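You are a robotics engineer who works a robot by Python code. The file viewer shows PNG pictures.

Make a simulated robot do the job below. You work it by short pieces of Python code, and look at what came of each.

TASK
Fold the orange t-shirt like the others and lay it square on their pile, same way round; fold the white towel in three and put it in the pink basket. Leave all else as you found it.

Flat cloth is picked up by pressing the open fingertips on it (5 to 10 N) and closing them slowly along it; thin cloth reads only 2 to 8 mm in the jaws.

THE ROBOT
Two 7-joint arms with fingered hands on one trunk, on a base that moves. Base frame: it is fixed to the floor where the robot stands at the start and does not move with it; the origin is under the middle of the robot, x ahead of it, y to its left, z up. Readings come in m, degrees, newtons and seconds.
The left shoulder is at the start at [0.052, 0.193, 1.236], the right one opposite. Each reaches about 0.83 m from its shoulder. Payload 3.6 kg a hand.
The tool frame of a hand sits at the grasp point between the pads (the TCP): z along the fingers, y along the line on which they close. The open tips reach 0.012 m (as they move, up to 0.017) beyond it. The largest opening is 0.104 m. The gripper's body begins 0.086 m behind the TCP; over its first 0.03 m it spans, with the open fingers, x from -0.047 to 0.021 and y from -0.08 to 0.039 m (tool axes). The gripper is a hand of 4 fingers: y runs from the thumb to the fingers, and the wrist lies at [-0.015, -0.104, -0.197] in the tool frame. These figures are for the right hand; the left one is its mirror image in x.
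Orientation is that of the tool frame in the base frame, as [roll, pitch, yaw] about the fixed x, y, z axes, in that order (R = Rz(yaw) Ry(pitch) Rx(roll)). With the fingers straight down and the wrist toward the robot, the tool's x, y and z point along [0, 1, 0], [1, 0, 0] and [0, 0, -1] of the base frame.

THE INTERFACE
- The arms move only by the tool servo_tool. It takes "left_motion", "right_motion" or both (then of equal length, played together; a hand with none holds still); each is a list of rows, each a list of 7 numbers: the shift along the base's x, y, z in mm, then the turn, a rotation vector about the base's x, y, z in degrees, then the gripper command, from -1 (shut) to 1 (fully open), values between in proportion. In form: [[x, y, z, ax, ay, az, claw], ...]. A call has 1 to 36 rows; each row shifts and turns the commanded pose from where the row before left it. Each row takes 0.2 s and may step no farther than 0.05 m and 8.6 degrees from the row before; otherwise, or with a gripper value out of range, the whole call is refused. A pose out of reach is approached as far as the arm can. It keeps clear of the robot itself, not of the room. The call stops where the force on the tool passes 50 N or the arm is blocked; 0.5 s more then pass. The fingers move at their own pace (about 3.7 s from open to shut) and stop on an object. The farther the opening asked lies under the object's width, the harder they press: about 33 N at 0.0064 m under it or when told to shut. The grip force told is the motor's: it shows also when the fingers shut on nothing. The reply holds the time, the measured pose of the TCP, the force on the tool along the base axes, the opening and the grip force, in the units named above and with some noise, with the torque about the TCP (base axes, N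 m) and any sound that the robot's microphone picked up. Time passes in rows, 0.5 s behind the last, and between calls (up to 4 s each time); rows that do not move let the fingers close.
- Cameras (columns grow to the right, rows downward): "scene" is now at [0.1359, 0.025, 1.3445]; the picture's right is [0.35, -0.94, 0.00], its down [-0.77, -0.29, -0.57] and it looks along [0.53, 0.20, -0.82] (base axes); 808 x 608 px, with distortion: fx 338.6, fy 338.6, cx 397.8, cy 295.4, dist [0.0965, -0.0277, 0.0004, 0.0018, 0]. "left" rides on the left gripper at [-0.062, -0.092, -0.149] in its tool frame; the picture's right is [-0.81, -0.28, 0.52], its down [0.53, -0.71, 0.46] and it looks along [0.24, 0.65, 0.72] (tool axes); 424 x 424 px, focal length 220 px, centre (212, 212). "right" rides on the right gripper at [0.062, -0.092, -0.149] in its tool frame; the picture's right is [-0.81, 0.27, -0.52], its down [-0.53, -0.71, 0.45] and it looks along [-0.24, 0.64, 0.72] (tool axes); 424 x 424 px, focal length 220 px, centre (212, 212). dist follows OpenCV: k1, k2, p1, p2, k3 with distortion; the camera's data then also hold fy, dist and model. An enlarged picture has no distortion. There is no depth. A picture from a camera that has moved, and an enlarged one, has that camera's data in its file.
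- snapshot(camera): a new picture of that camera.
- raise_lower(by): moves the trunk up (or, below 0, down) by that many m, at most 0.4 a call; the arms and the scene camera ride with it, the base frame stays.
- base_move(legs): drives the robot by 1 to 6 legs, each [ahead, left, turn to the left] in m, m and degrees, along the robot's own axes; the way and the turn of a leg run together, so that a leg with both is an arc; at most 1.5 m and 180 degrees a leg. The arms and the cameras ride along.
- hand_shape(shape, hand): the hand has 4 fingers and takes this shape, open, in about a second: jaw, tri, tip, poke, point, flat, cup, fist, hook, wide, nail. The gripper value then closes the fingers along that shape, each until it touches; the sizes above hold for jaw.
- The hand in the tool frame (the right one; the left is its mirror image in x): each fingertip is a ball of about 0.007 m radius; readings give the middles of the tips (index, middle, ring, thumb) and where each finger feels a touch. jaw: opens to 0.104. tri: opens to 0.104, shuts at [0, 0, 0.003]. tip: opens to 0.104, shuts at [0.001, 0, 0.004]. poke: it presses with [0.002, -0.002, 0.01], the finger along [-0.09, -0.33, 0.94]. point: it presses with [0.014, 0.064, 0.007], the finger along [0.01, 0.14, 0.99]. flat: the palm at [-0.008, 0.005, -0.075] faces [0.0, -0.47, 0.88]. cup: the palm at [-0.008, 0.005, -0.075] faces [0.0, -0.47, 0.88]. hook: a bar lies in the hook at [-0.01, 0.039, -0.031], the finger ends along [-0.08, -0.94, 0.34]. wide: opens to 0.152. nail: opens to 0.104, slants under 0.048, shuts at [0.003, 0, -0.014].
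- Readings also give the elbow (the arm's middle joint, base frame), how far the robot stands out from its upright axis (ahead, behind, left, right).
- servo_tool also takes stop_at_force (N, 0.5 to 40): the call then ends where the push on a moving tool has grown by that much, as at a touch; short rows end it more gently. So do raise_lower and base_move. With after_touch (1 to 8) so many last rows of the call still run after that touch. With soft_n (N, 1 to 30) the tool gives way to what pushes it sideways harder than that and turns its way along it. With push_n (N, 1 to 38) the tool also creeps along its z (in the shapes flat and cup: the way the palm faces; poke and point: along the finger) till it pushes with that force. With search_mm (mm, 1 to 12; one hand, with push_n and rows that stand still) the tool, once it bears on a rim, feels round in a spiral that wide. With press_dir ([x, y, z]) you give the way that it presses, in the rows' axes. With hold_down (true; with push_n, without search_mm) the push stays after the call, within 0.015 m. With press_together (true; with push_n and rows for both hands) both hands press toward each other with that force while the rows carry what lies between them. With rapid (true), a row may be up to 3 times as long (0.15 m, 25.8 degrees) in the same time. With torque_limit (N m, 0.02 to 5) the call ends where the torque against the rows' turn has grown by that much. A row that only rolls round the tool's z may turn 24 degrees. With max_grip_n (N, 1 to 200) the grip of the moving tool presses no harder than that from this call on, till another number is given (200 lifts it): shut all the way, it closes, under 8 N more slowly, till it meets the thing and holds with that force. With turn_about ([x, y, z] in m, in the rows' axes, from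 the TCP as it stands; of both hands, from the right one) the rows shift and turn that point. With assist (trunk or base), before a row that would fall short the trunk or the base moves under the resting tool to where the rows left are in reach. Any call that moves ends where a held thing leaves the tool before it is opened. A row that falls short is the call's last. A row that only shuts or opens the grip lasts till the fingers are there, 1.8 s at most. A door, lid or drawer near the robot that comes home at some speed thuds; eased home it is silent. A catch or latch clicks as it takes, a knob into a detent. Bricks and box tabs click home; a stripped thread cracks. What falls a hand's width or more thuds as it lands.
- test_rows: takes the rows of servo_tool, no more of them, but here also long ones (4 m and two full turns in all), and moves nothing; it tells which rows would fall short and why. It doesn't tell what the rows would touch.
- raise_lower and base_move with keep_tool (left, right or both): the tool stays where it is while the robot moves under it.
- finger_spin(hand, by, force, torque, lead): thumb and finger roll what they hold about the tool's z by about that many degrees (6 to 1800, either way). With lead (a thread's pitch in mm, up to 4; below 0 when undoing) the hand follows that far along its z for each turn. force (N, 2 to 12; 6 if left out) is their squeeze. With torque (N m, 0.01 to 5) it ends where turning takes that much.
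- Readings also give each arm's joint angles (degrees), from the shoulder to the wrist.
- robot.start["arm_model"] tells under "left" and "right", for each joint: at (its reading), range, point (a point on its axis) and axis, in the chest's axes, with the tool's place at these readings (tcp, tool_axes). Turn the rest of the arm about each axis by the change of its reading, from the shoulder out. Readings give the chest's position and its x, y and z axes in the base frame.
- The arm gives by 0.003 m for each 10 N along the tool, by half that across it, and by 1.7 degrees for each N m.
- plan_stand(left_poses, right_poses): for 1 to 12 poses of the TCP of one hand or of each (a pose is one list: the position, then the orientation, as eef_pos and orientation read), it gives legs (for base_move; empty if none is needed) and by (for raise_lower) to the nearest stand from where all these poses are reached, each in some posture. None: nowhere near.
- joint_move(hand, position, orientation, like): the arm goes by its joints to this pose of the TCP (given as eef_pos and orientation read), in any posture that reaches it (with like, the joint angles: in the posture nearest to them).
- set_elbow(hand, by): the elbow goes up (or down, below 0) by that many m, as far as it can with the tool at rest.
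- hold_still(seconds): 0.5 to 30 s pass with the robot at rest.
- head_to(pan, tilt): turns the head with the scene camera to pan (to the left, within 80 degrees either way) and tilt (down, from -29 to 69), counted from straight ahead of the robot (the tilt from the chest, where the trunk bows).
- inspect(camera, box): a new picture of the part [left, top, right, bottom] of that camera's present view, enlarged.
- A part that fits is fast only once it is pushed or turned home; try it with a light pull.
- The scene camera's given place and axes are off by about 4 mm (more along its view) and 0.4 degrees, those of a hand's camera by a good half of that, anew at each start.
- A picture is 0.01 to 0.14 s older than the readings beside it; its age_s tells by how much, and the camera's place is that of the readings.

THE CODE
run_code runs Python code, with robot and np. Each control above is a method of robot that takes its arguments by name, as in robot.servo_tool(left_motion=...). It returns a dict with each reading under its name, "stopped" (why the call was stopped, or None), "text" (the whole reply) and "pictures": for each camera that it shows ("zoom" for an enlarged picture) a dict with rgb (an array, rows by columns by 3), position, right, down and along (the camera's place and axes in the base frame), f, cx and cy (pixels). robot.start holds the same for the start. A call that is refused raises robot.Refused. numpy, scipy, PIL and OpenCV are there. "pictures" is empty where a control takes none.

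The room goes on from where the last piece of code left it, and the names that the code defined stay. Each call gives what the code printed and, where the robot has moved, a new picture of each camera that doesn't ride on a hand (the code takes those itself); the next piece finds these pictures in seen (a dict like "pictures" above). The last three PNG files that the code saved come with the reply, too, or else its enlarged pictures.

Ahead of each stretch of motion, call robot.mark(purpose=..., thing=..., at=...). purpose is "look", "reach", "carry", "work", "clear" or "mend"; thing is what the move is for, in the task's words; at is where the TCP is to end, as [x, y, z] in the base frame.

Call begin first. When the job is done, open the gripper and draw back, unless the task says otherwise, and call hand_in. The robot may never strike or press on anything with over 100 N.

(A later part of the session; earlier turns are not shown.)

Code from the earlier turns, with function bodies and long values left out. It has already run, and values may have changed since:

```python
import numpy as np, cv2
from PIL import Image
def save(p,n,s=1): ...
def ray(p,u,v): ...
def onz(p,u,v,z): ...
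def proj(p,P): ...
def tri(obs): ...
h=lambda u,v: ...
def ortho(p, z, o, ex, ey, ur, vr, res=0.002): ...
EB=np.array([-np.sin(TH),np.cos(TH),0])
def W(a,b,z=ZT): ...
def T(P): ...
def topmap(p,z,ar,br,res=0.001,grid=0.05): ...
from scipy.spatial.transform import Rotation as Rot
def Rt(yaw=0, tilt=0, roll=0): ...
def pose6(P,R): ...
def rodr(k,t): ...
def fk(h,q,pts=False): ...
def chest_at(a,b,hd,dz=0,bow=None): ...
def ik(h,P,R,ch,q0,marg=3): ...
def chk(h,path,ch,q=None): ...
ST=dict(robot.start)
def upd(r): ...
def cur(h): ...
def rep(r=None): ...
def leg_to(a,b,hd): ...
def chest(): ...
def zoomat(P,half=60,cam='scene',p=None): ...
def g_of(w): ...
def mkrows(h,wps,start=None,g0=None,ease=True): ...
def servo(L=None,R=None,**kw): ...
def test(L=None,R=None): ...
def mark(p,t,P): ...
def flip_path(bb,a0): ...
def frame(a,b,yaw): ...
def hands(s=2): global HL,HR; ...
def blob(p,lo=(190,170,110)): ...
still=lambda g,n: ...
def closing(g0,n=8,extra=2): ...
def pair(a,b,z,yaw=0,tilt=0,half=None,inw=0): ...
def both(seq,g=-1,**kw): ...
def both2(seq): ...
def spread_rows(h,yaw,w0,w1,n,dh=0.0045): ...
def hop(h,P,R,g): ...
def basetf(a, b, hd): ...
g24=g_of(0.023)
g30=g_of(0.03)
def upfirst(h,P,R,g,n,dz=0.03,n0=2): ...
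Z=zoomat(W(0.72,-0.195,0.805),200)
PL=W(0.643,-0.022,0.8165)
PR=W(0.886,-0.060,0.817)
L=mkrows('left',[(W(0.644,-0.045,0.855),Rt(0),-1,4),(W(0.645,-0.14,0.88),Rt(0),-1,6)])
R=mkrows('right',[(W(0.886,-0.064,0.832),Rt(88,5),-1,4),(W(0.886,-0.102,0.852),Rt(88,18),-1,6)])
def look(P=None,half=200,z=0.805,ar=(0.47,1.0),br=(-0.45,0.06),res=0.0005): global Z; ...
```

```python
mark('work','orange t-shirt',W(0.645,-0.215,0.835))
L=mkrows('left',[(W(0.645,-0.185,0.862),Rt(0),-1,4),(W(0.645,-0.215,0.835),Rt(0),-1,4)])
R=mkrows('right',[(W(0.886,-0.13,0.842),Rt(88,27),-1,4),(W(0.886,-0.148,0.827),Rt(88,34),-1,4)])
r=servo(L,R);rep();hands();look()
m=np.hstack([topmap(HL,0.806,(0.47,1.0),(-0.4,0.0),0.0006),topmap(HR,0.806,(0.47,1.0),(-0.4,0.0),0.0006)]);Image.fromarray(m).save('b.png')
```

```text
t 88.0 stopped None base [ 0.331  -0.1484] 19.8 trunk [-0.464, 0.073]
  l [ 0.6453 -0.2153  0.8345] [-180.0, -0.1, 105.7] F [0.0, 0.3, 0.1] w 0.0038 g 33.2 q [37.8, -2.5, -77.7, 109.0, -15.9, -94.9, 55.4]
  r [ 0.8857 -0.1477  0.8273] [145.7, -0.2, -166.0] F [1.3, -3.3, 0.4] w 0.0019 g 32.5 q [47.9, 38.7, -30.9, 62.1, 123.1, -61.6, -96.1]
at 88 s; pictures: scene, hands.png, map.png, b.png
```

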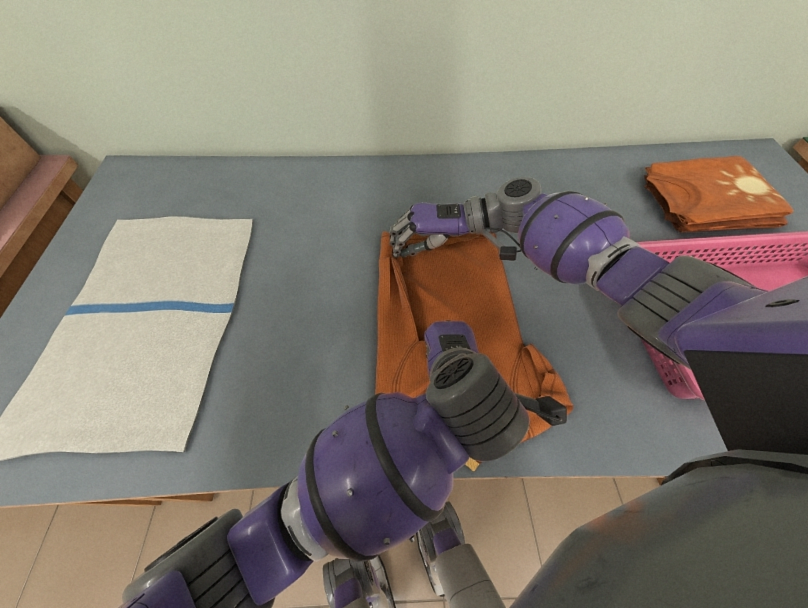

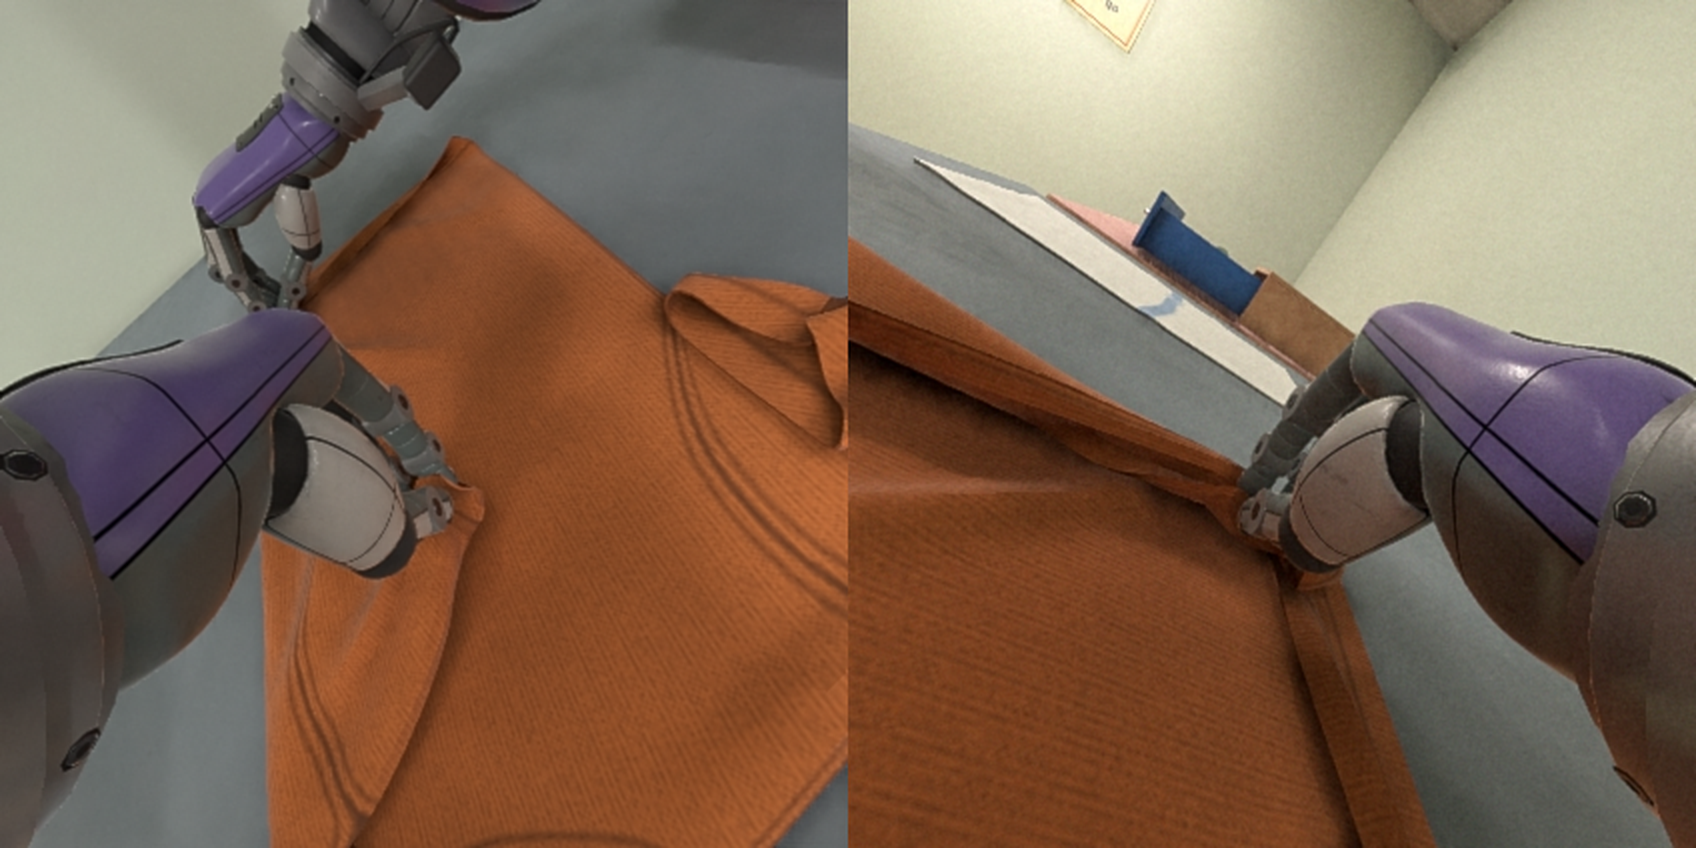

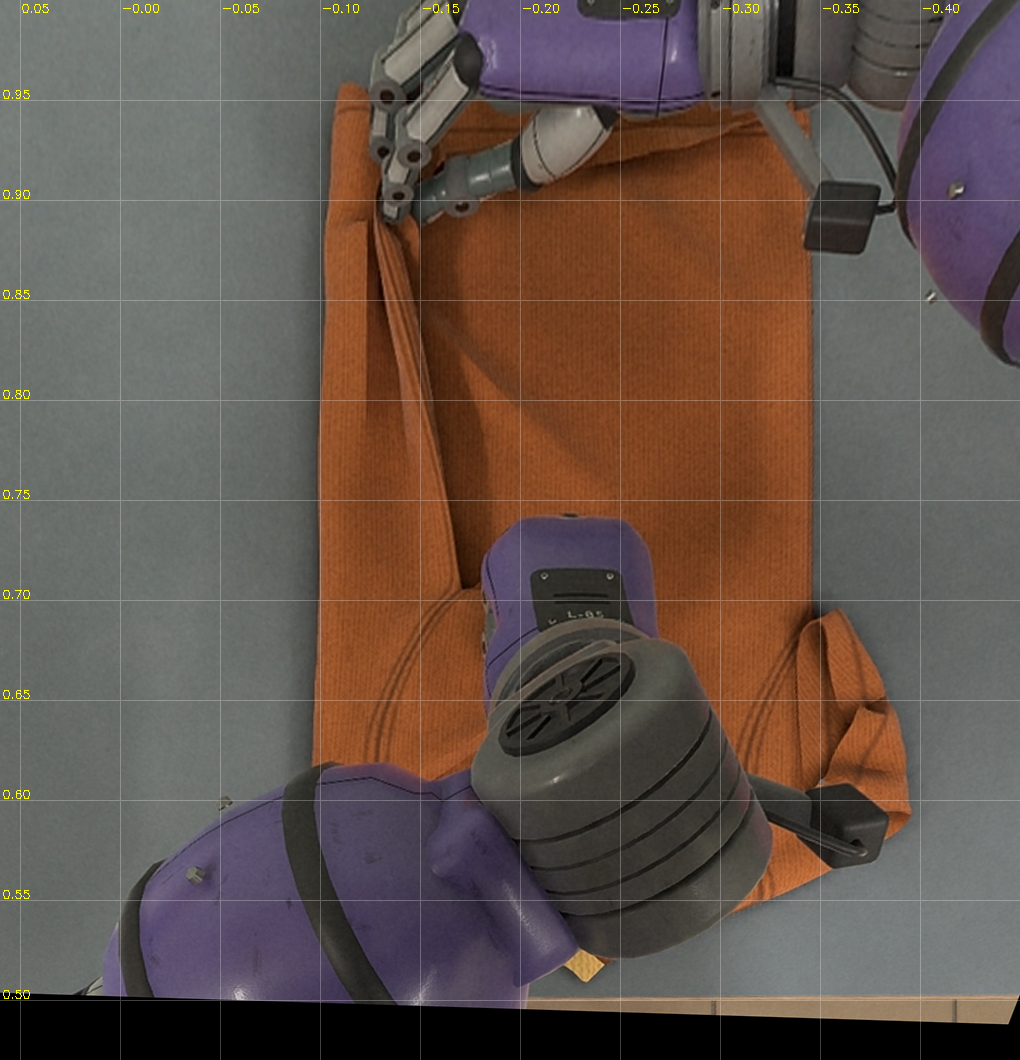

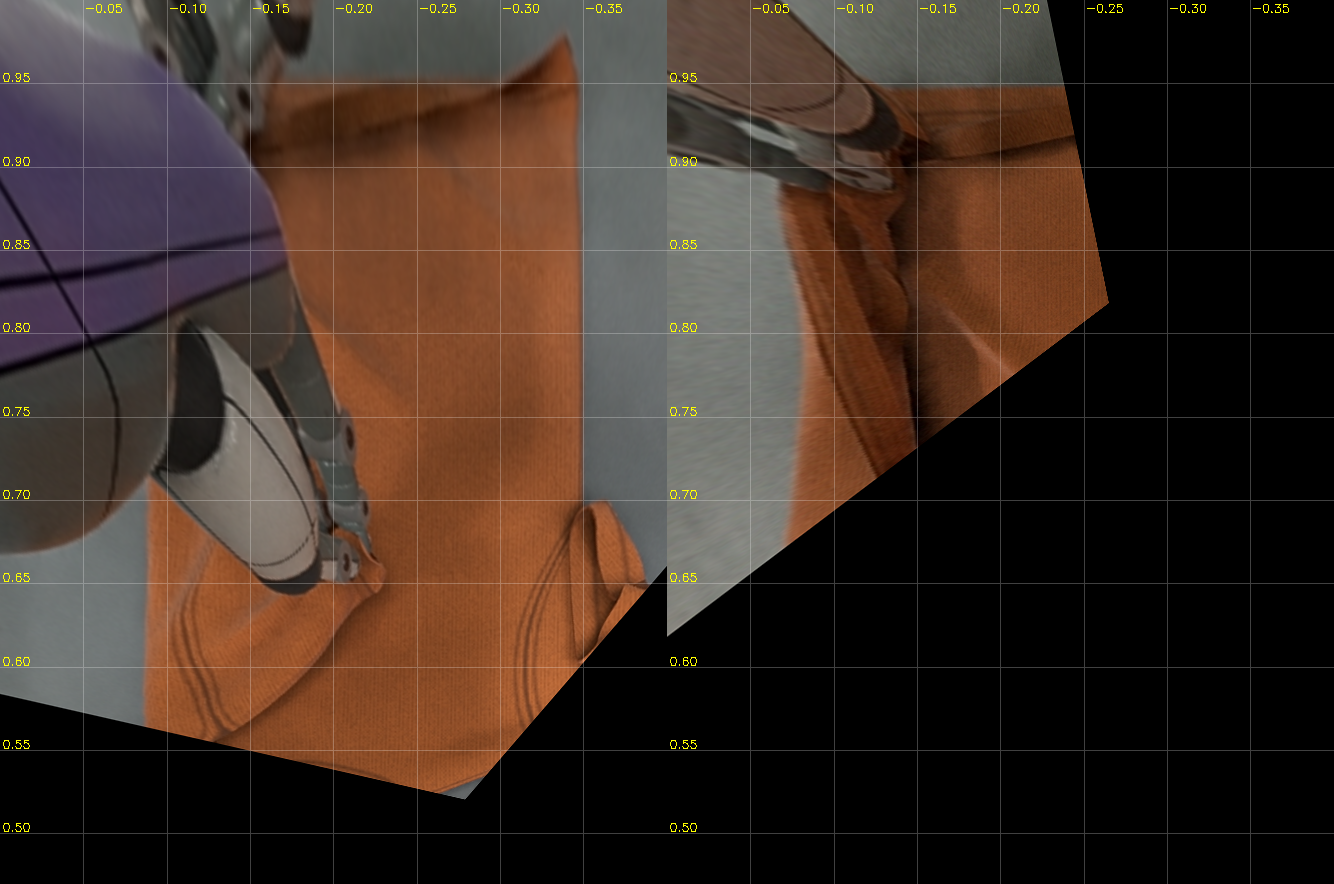

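```python
mark('clear','orange t-shirt',W(0.645,-0.225,0.89))
g20=g_of(0.02)
L=mkrows('left',[(W(0.645,-0.217,0.824),Rt(0),g_of(0.012),3),(W(0.645,-0.219,0.824),Rt(0),g30,4),(W(0.645,-0.225,0.89),Rt(0),g30,5)])
R=mkrows('right',[(W(0.886,-0.143,0.826),Rt(88,34),g_of(0.012),3),(W(0.886,-0.16,0.828),Rt(88,31),g24,4),(W(0.886,-0.215,0.89),Rt(80,18),g24,5)])
r=servo(L,R);rep();hands();look()
```

```text
t 91.0 stopped None base [ 0.331  -0.1484] 19.8 trunk [-0.464, 0.073]
  l [ 0.6447 -0.2243  0.8901] [-180.0, 0.0, 105.7] F [0.2, -0.2, 0.1] w 0.029 g 0.1 q [55.8, -5.2, -86.3, 113.9, -0.4, -107.0, 69.5]
  r [ 0.8864 -0.2147  0.8901] [162.3, 0.2, -174.1] F [0.4, -1.7, 0.2] w 0.0232 g 0.0 q [49.2, 60.0, -38.1, 87.8, 112.1, -48.9, -65.5]
at 91 s; pictures: scene, hands.png, map.png
```

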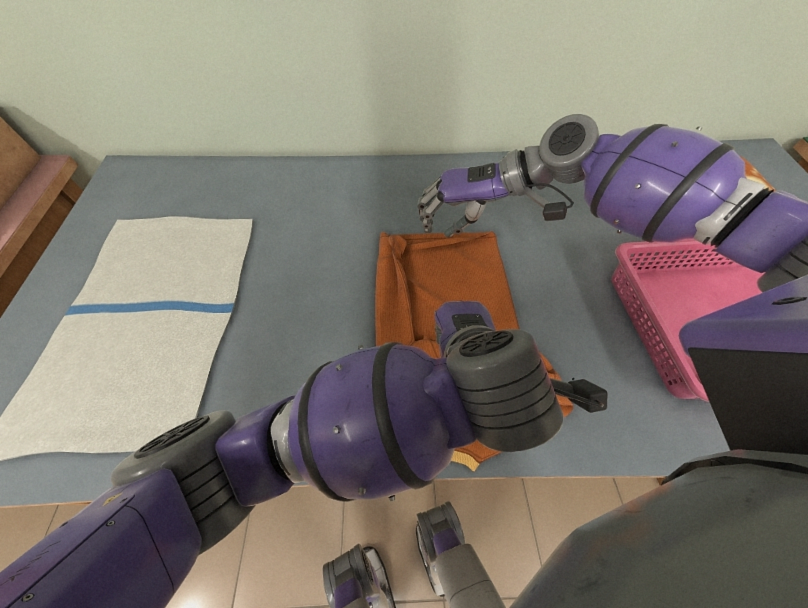

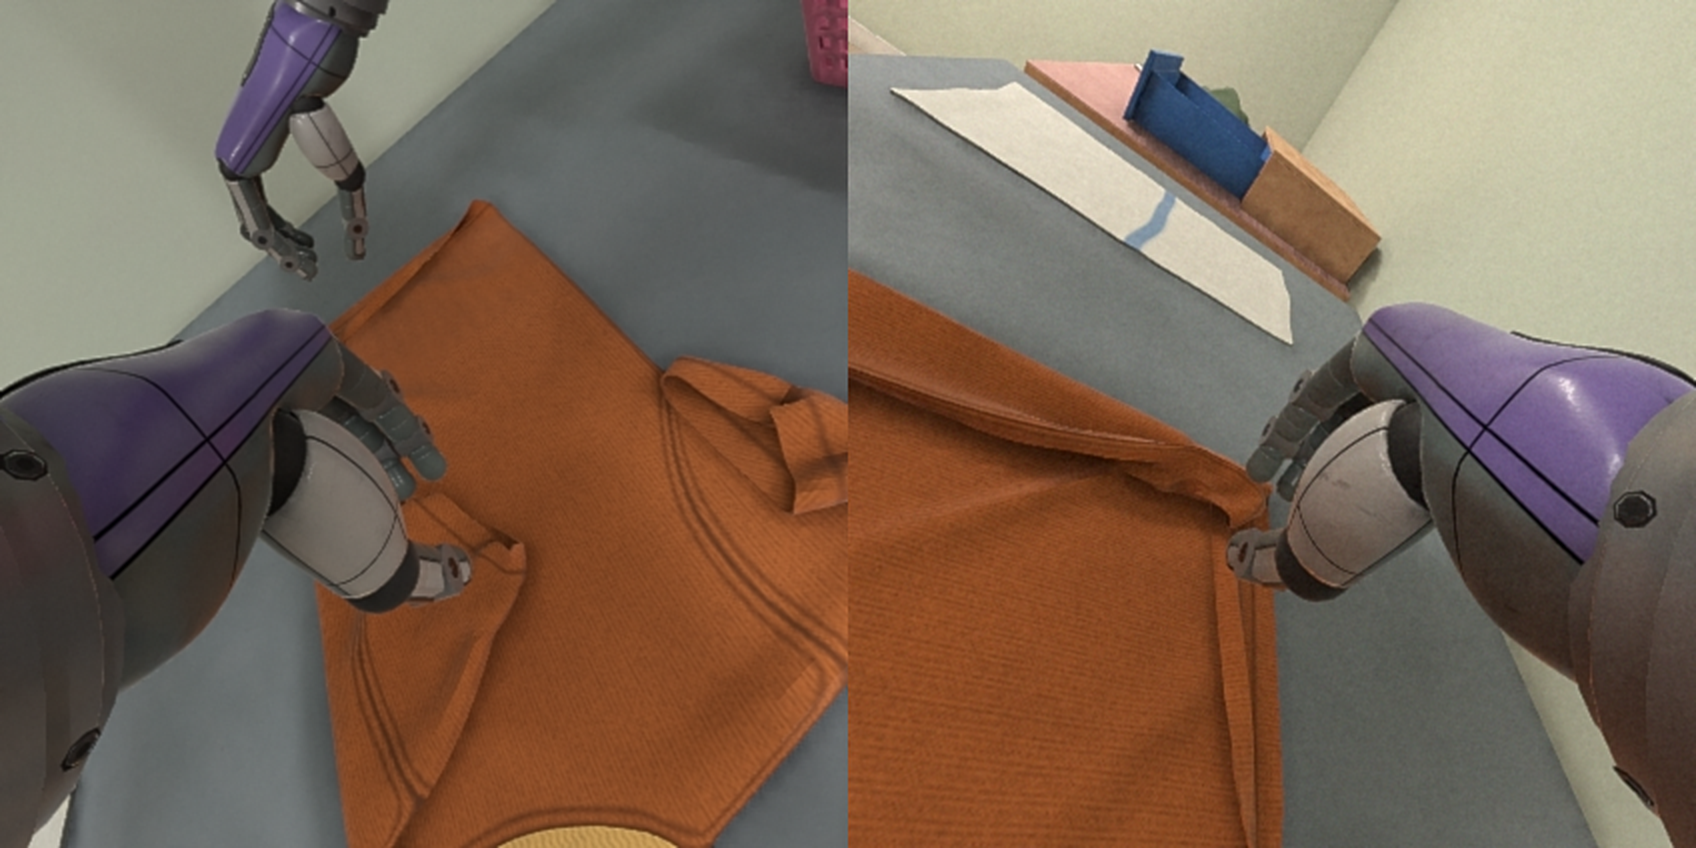

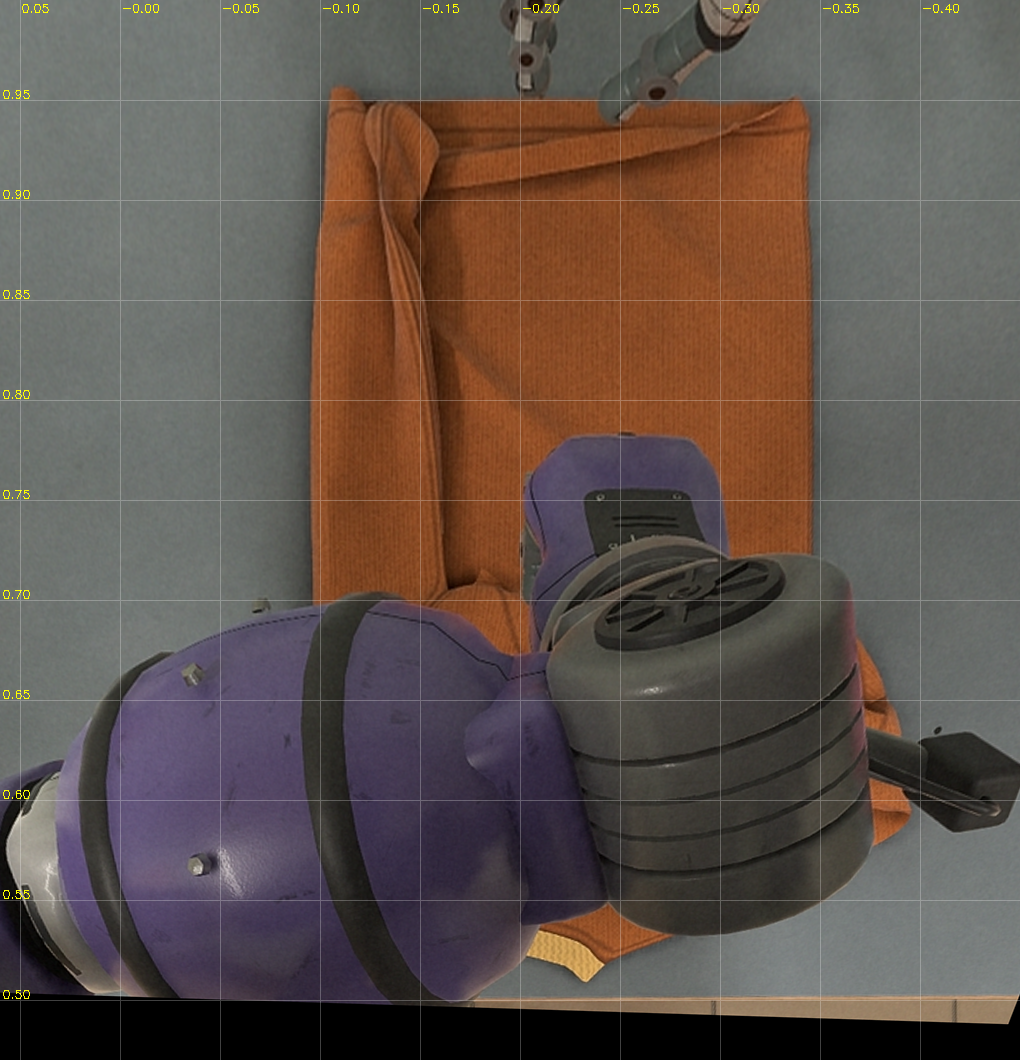

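```python
def handpts(h,P,R):
    s=1 if h=='right' else -1
    loc=np.array([[0,0,0,.025],[-.01*s,0.02,-.04,.035],[-.01*s,-0.01,-.09,.04],[-.012*s,-.055,-.13,.04],[-.015*s,-.104,-.197,.06],[.062*s,-.092,-.149,.022]])
    return P+loc[:,:3]@R.T,loc[:,3]
def clearance(L,R):
    st={h:list(cur(h)) for h in('left','right')};out=[]
    for l,r_ in zip(L,R):
        for h,row in(('left',l),('right',r_)):
            st[h][0]=st[h][0]+np.array(row[:3])/1000;st[h][1]=Rot.from_rotvec(row[3:6],degrees=True).as_matrix()@st[h][1]
        a,ra=handpts('left',*st['left']);b,rb=handpts('right',*st['right'])
        out.append((np.linalg.norm(a[:,None]-b[None],axis=2)-ra[:,None]-rb[None]).min())
    return np.round(out,3)
tf=basetf(0.33,-0.215,-20)
pL=tf(W(0.886,-0.322,0.89),Rt(-90));pR=tf(W(0.643,-0.37,0.89),Rt(0))
print(T(pL[0]),T(pR[0]))
L=mkrows('left',[(W(0.70,-0.04,0.905),Rt(-18),g24,7),(*pL,g24,8)])
R=mkrows('right',[(W(0.82,-0.235,0.905),Rt(58,5),g30,6),(*pR,g30,9)])
print(clearance(L,R));test(L,R)
```

```text
[0.8267 0.1253 0.89  ] [ 0.6707 -0.0671  0.89  ]
[0.143 0.141 0.134 0.132 0.133 0.137 0.142 0.144 0.144 0.143 0.143 0.145
 0.151 0.159 0.166]
every row is in reach
left fingertips at the last pose, as now bent (base frame): [[0.776, 0.329, 0.886], [0.786, 0.343, 0.886], [0.795, 0.357, 0.89], [0.742, 0.359, 0.887]]
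right fingertips at the last pose, as now bent (base frame): [[0.669, 0.137, 0.886], [0.684, 0.128, 0.886], [0.697, 0.119, 0.89], [0.653, 0.103, 0.887]]
at 91 s; pictures: scene
```

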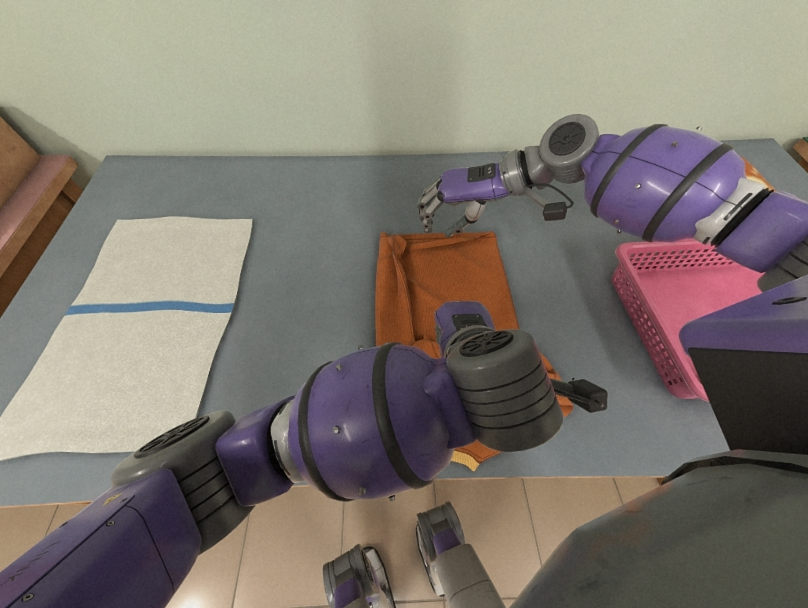

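```python
mark('reach','orange t-shirt',W(0.643,-0.37,0.89))
r=servo(L,R)
r=upd(robot.base_move(legs=[leg_to(0.33,-0.215,-20)]));rep()
r=upd(robot.head_to(pan=22,tilt=58))
hands();look()
ms=[topmap(HL,0.804,(0.8,0.98),(-0.40,-0.23),0.0003,0.02),topmap(HR,0.812,(0.56,0.74),(-0.43,-0.26),0.0003,0.02)]
Image.fromarray(np.hstack([m[:600] for m in ms])).save('b.png')
```

```text
t 96.9 stopped None base [ 0.3274 -0.214 ] -20.1 trunk [-0.463, 0.073]
  l [ 0.8849 -0.3277  0.8898] [-179.9, 0.1, 15.7] F [-0.4, 0.1, 0.3] w 0.0234 g 0.1 q [81.8, 33.4, -68.0, 75.4, 87.9, -57.9, -39.5]
  r [ 0.6414 -0.3742  0.8901] [-179.9, 0.0, 105.4] F [-0.8, 0.2, -0.1] w 0.0306 g 0.0 q [43.8, 34.9, -57.4, 137.8, 11.5, -90.7, 49.6]
at 98 s; pictures: scene, hands.png, map.png, b.png
```

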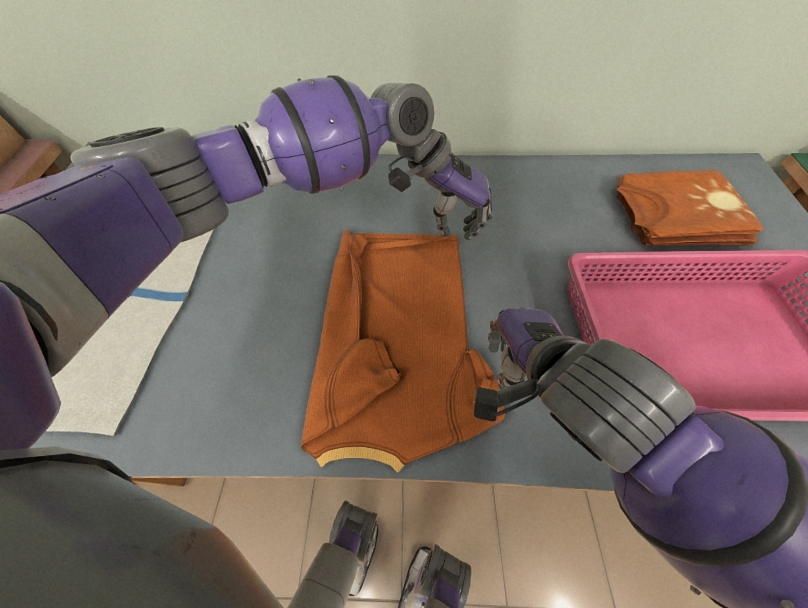

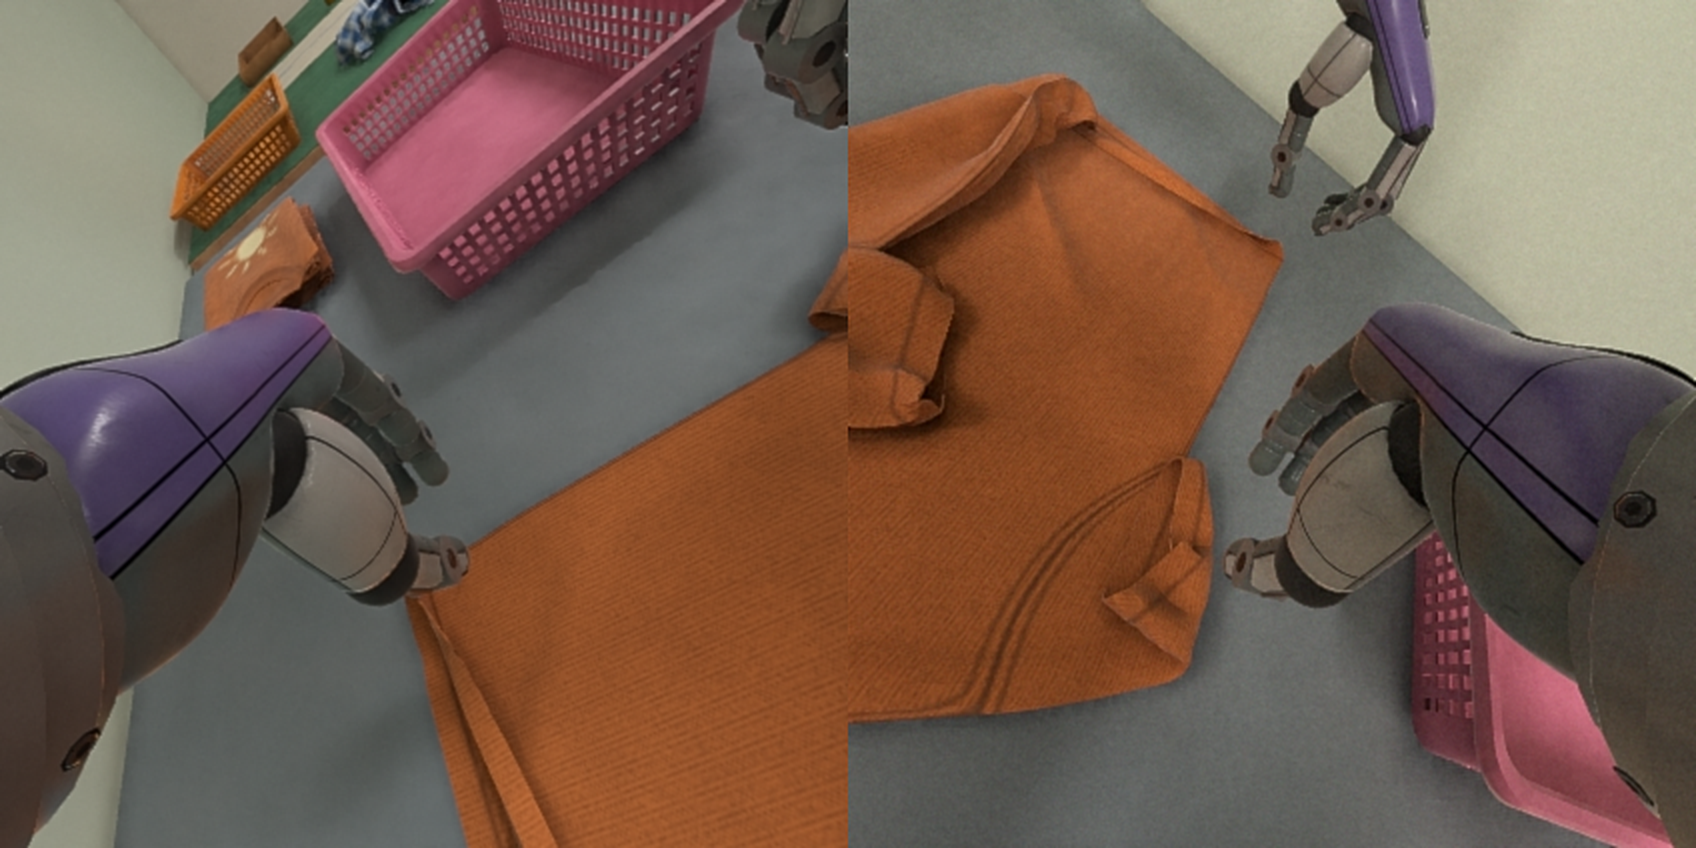

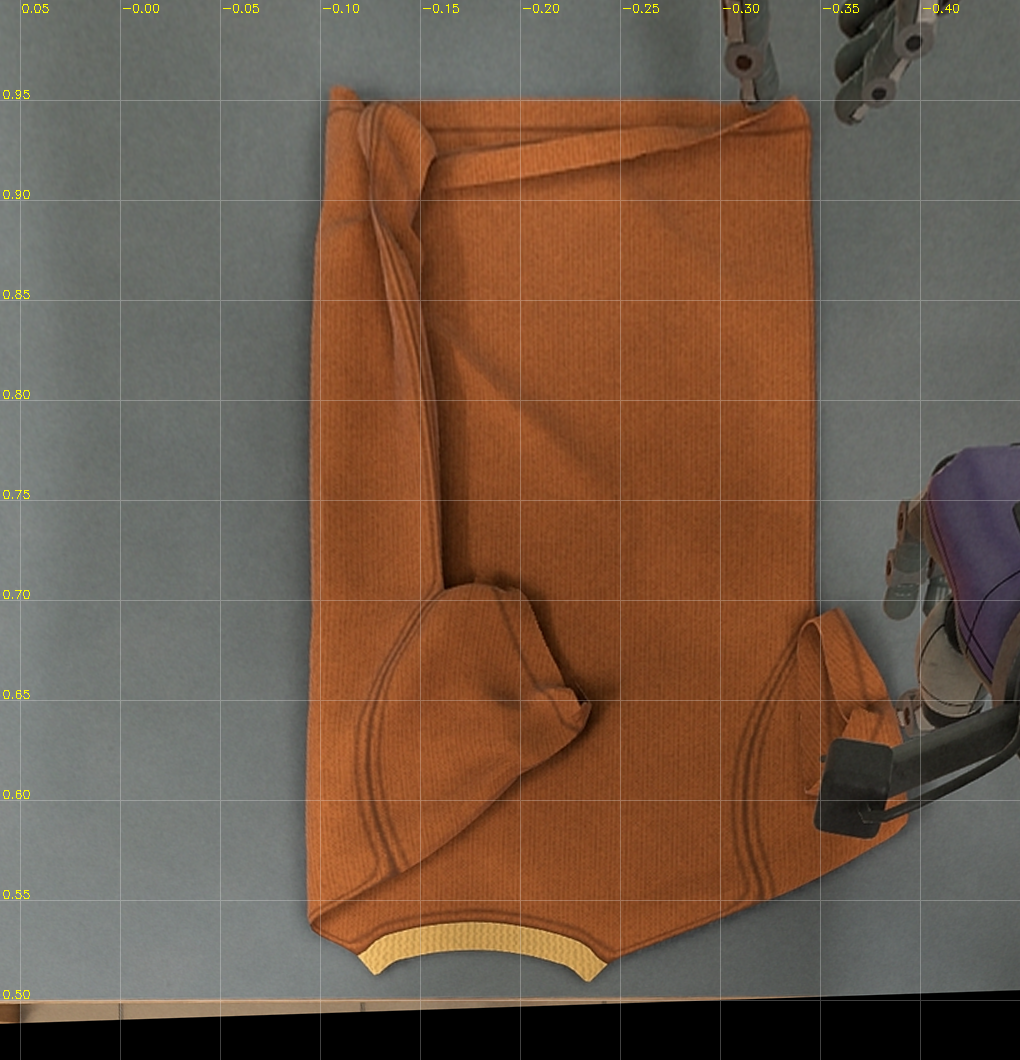

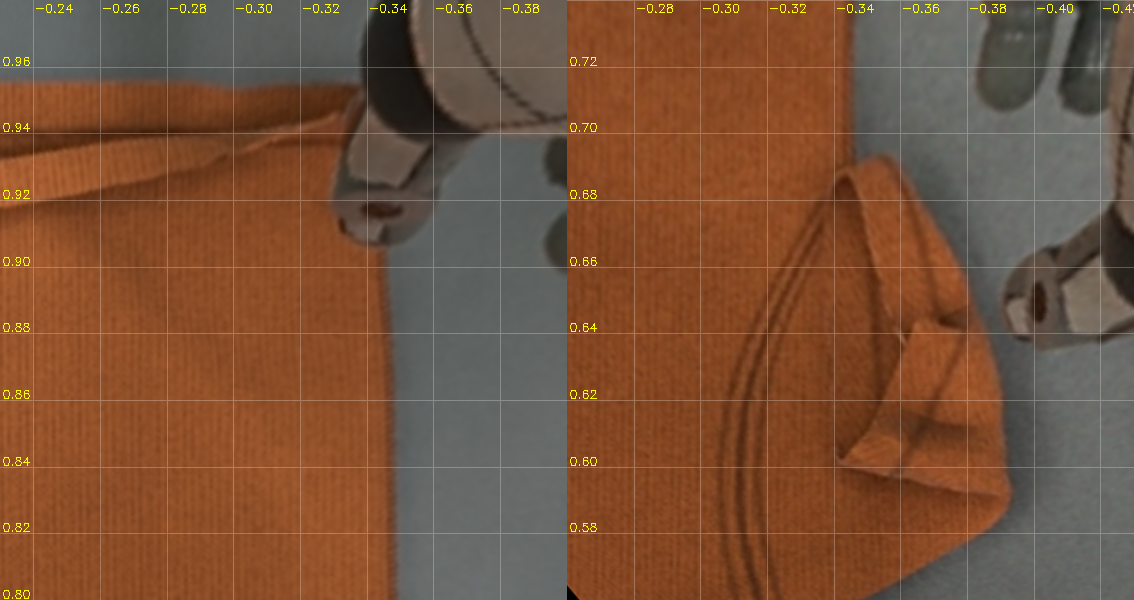

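```python
PR=W(0.636,-0.368,0.8165);PL=W(0.89,-0.323,0.816)
mark('reach','orange t-shirt',PR)
r=servo(mkrows('left',[(PL,Rt(-90,1.5),g24,6)]),mkrows('right',[(PR,Rt(0),g30,6)]));rep();hands()
a0=np.hstack([HL['rgb'],HR['rgb']])
mark('work','orange t-shirt',PR)
r=servo(R=closing(g30,6,1))
cl=closing(g24,6,1)
for row in cl[:6]: row[:3]=map(float,EB*10/6)
r=servo(L=still(g24,4)+cl,push_n=7);rep();hands()
Image.fromarray(a0).save('a.png')
```

```text
t 100.0 stopped None base [ 0.3274 -0.2141] -20.2 trunk [-0.463, 0.073]
  l [ 0.8897 -0.323   0.8155] [178.8, 0.2, 16.1] F [-0.1, 0.1, 0.4] w 0.0234 g 0.1 q [74.8, 29.3, -66.4, 64.4, 89.4, -52.3, -51.0]
  r [ 0.6357 -0.3683  0.8163] [-179.8, 0.0, 105.8] F [-0.6, 0.6, 0.8] w 0.0306 g 0.0 q [36.8, 35.4, -61.4, 128.4, 2.6, -77.6, 50.3]
t 105.2 stopped None base [ 0.3273 -0.2141] -20.2 trunk [-0.463, 0.073]
  l [ 0.8892 -0.3146  0.8118] [178.2, 0.1, 16.1] F [-0.2, -1.1, 8.8] w 0.0058 g 33.1 q [73.7, 30.4, -65.5, 64.8, 90.2, -52.0, -52.7]
  r [ 0.6354 -0.3682  0.8165] [-179.9, 0.0, 105.9] F [-0.5, 0.3, 0.1] w 0.0014 g 32.9 q [36.8, 35.4, -61.4, 128.3, 2.7, -77.6, 50.2]
at 105 s; pictures: scene, hands.png, a.png
```

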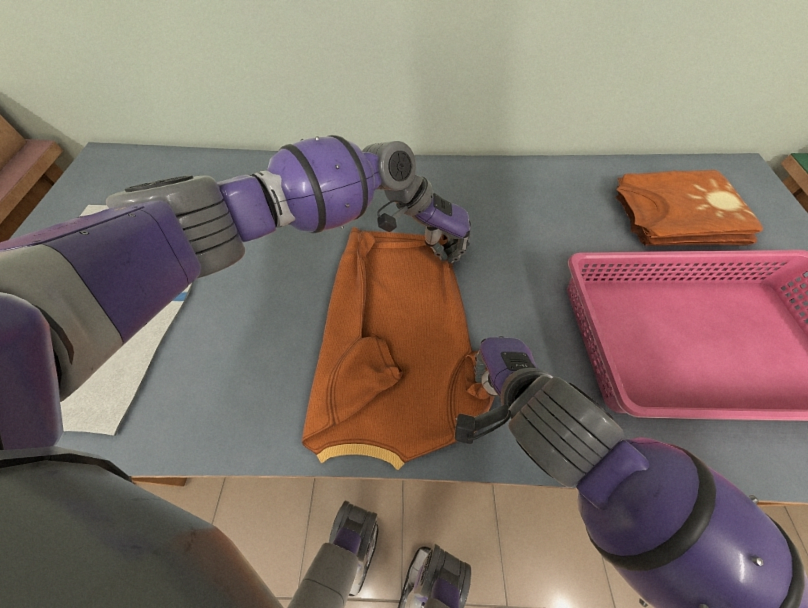

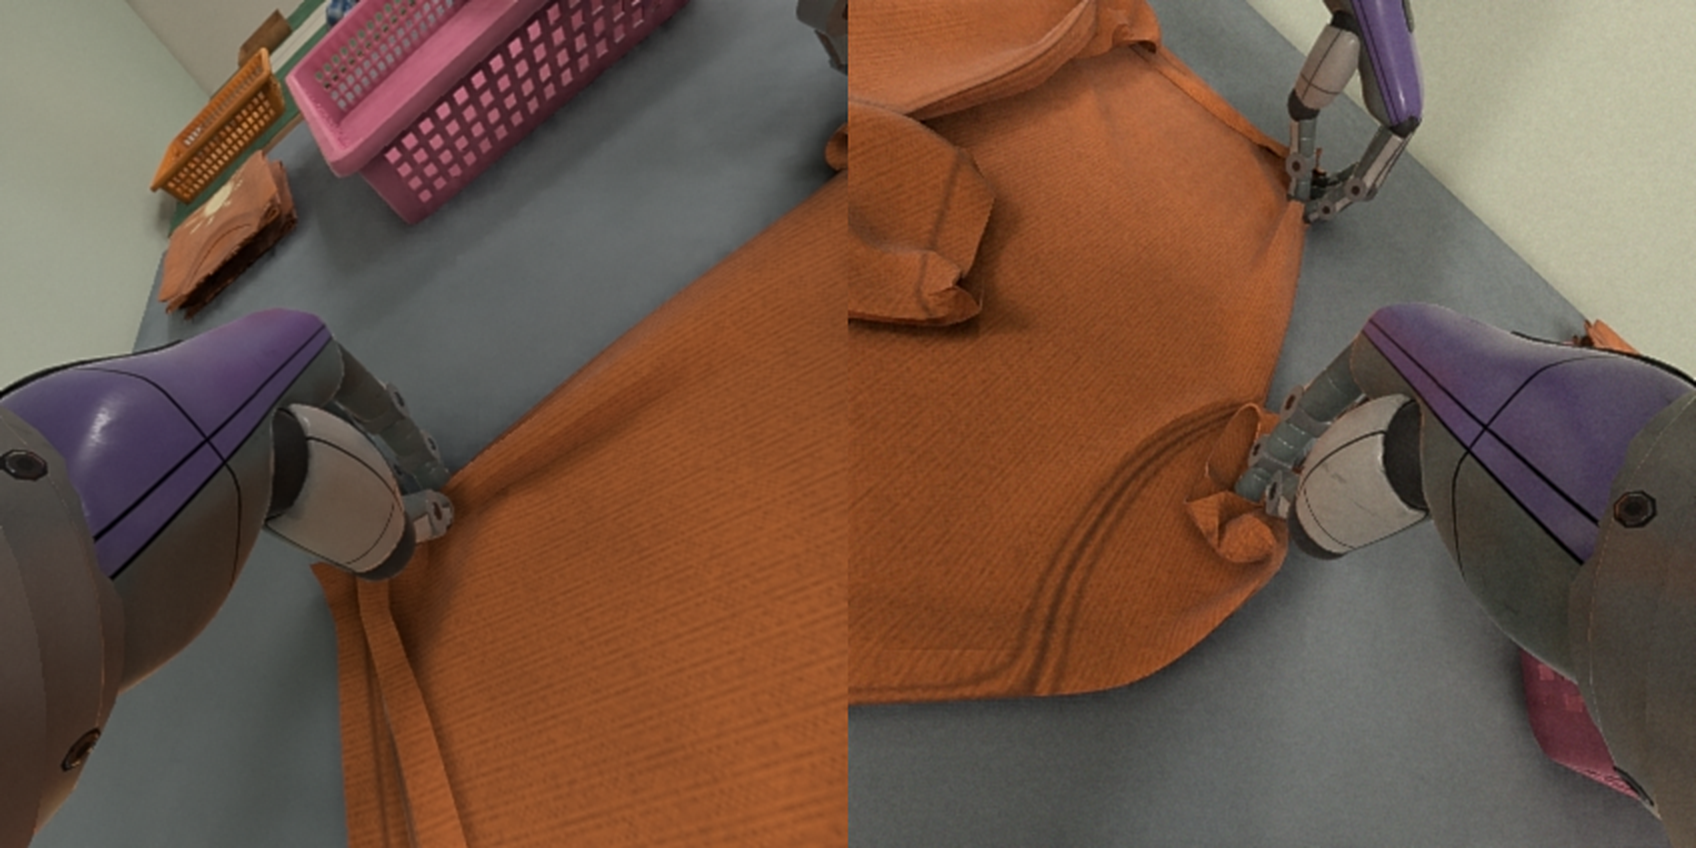

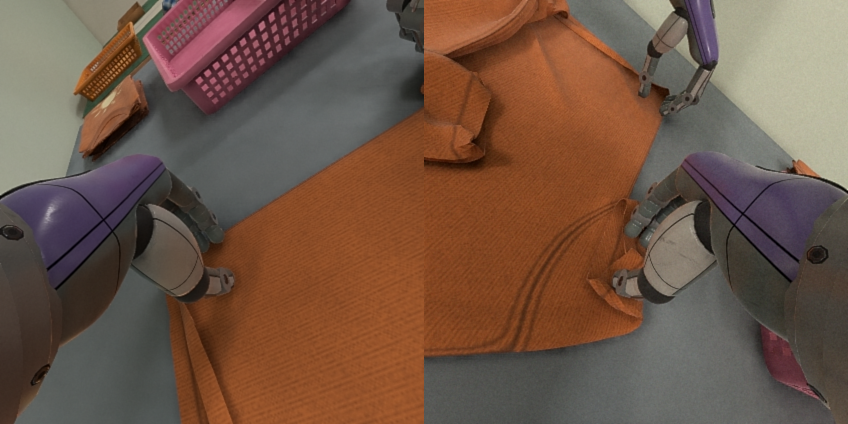

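```python
print(ST['right_fingertips'],ST['left_fingertips'],[(k,v) for k,v in r.items() if 'touch' in k or 'feel' in k])
ZR=robot.inspect(camera='right',box=[150,185,260,295])['pictures']['zoom'];save(ZR,'a.png',2)
Zs=zoomat(W(0.635,-0.368,0.82),68);save(Zs,'b.png')
look()
```

```text
[[0.0072, 0.0059, 0.0033], [-0.0142, 0.0121, 0.0045], [-0.028, 0.0028, 0.0005], [-0.0016, 0.0091, -0.0043]] [[-0.0061, 0.0123, 0.0028], [0.0124, 0.0052, 0.0021], [0.027, 0.0064, 0.0003], [-0.0019, -0.0002, -0.0003]] []
at 105 s; pictures: a.png, b.png, map.png
```

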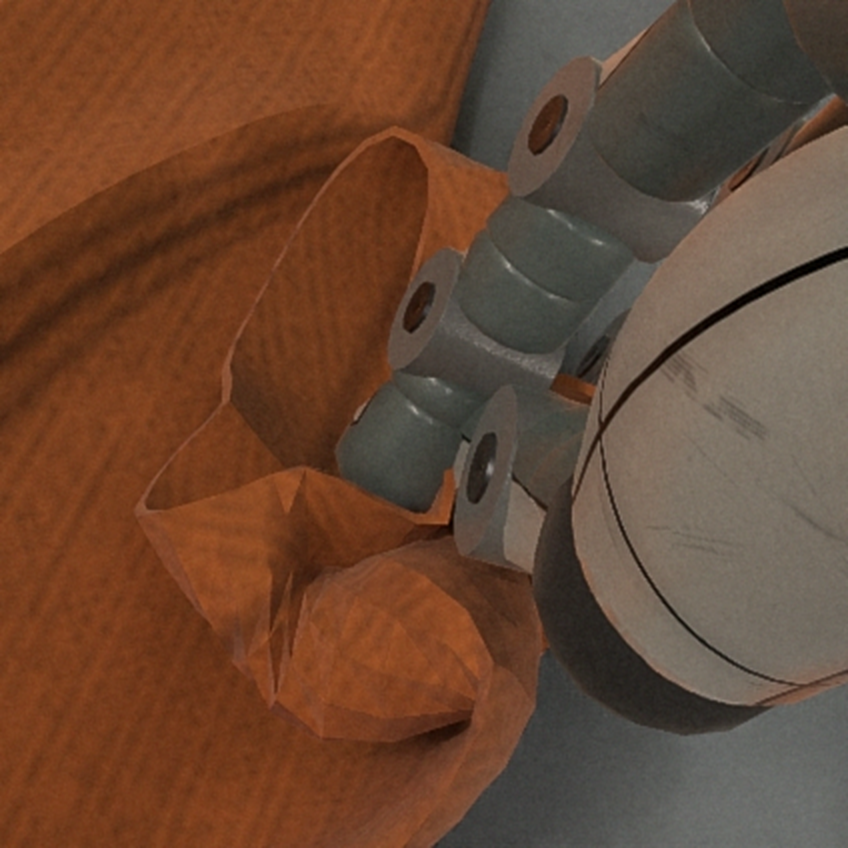

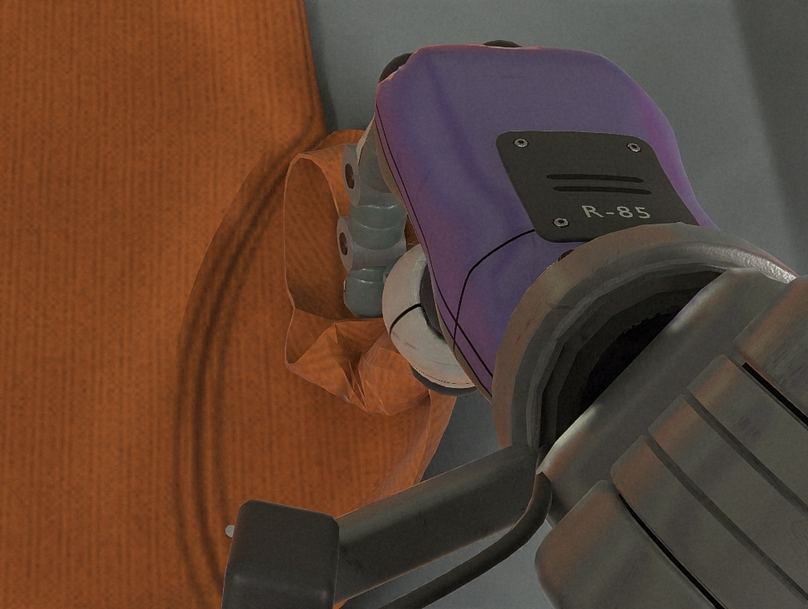

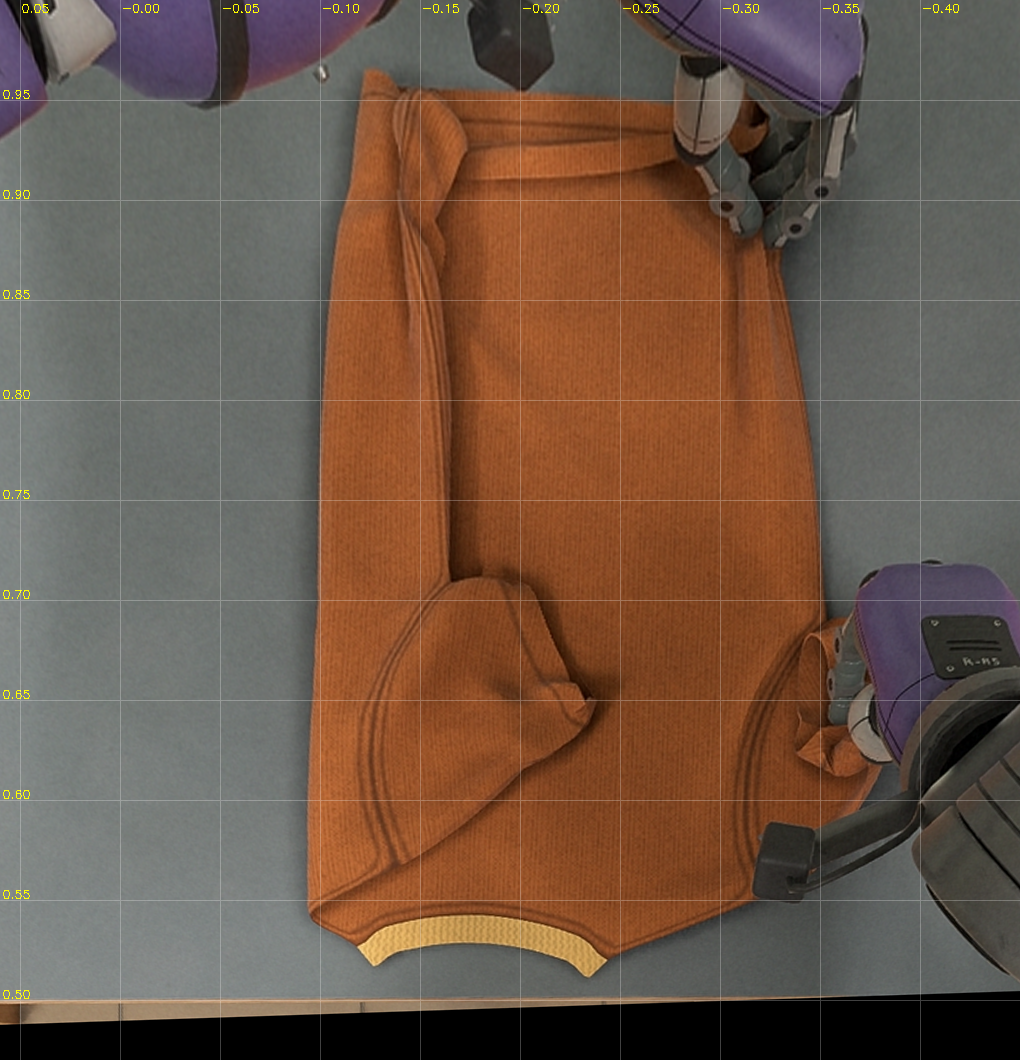

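```python
mark('work','orange t-shirt',W(0.64,-0.23,0.88))
R=mkrows('right',[(W(0.637,-0.34,0.855),Rt(0),-1,4),(W(0.64,-0.23,0.882),Rt(0),-1,7)])
L=mkrows('left',[(W(0.889,-0.311,0.832),Rt(-90,5),-1,4),(W(0.889,-0.272,0.854),Rt(-90,18),-1,7)])
r=servo(L,R);rep();hands();look()
```

```text
t 107.9 stopped None base [ 0.3274 -0.2141] -20.2 trunk [-0.463, 0.073]
  l [ 0.8899 -0.2703  0.8497] [162.3, 0.1, 15.9] F [-0.1, 0.0, 0.2] w 0.0018 g 33.5 q [63.6, 40.6, -51.8, 72.2, 107.3, -51.8, -70.0]
  r [ 0.6411 -0.2295  0.882 ] [179.7, 0.0, 105.9] F [-0.6, -0.2, -0.2] w 0.0014 g 32.6 q [42.5, 8.7, -72.1, 126.6, -7.4, -102.3, 52.3]
at 108 s; pictures: scene, hands.png, map.png
```

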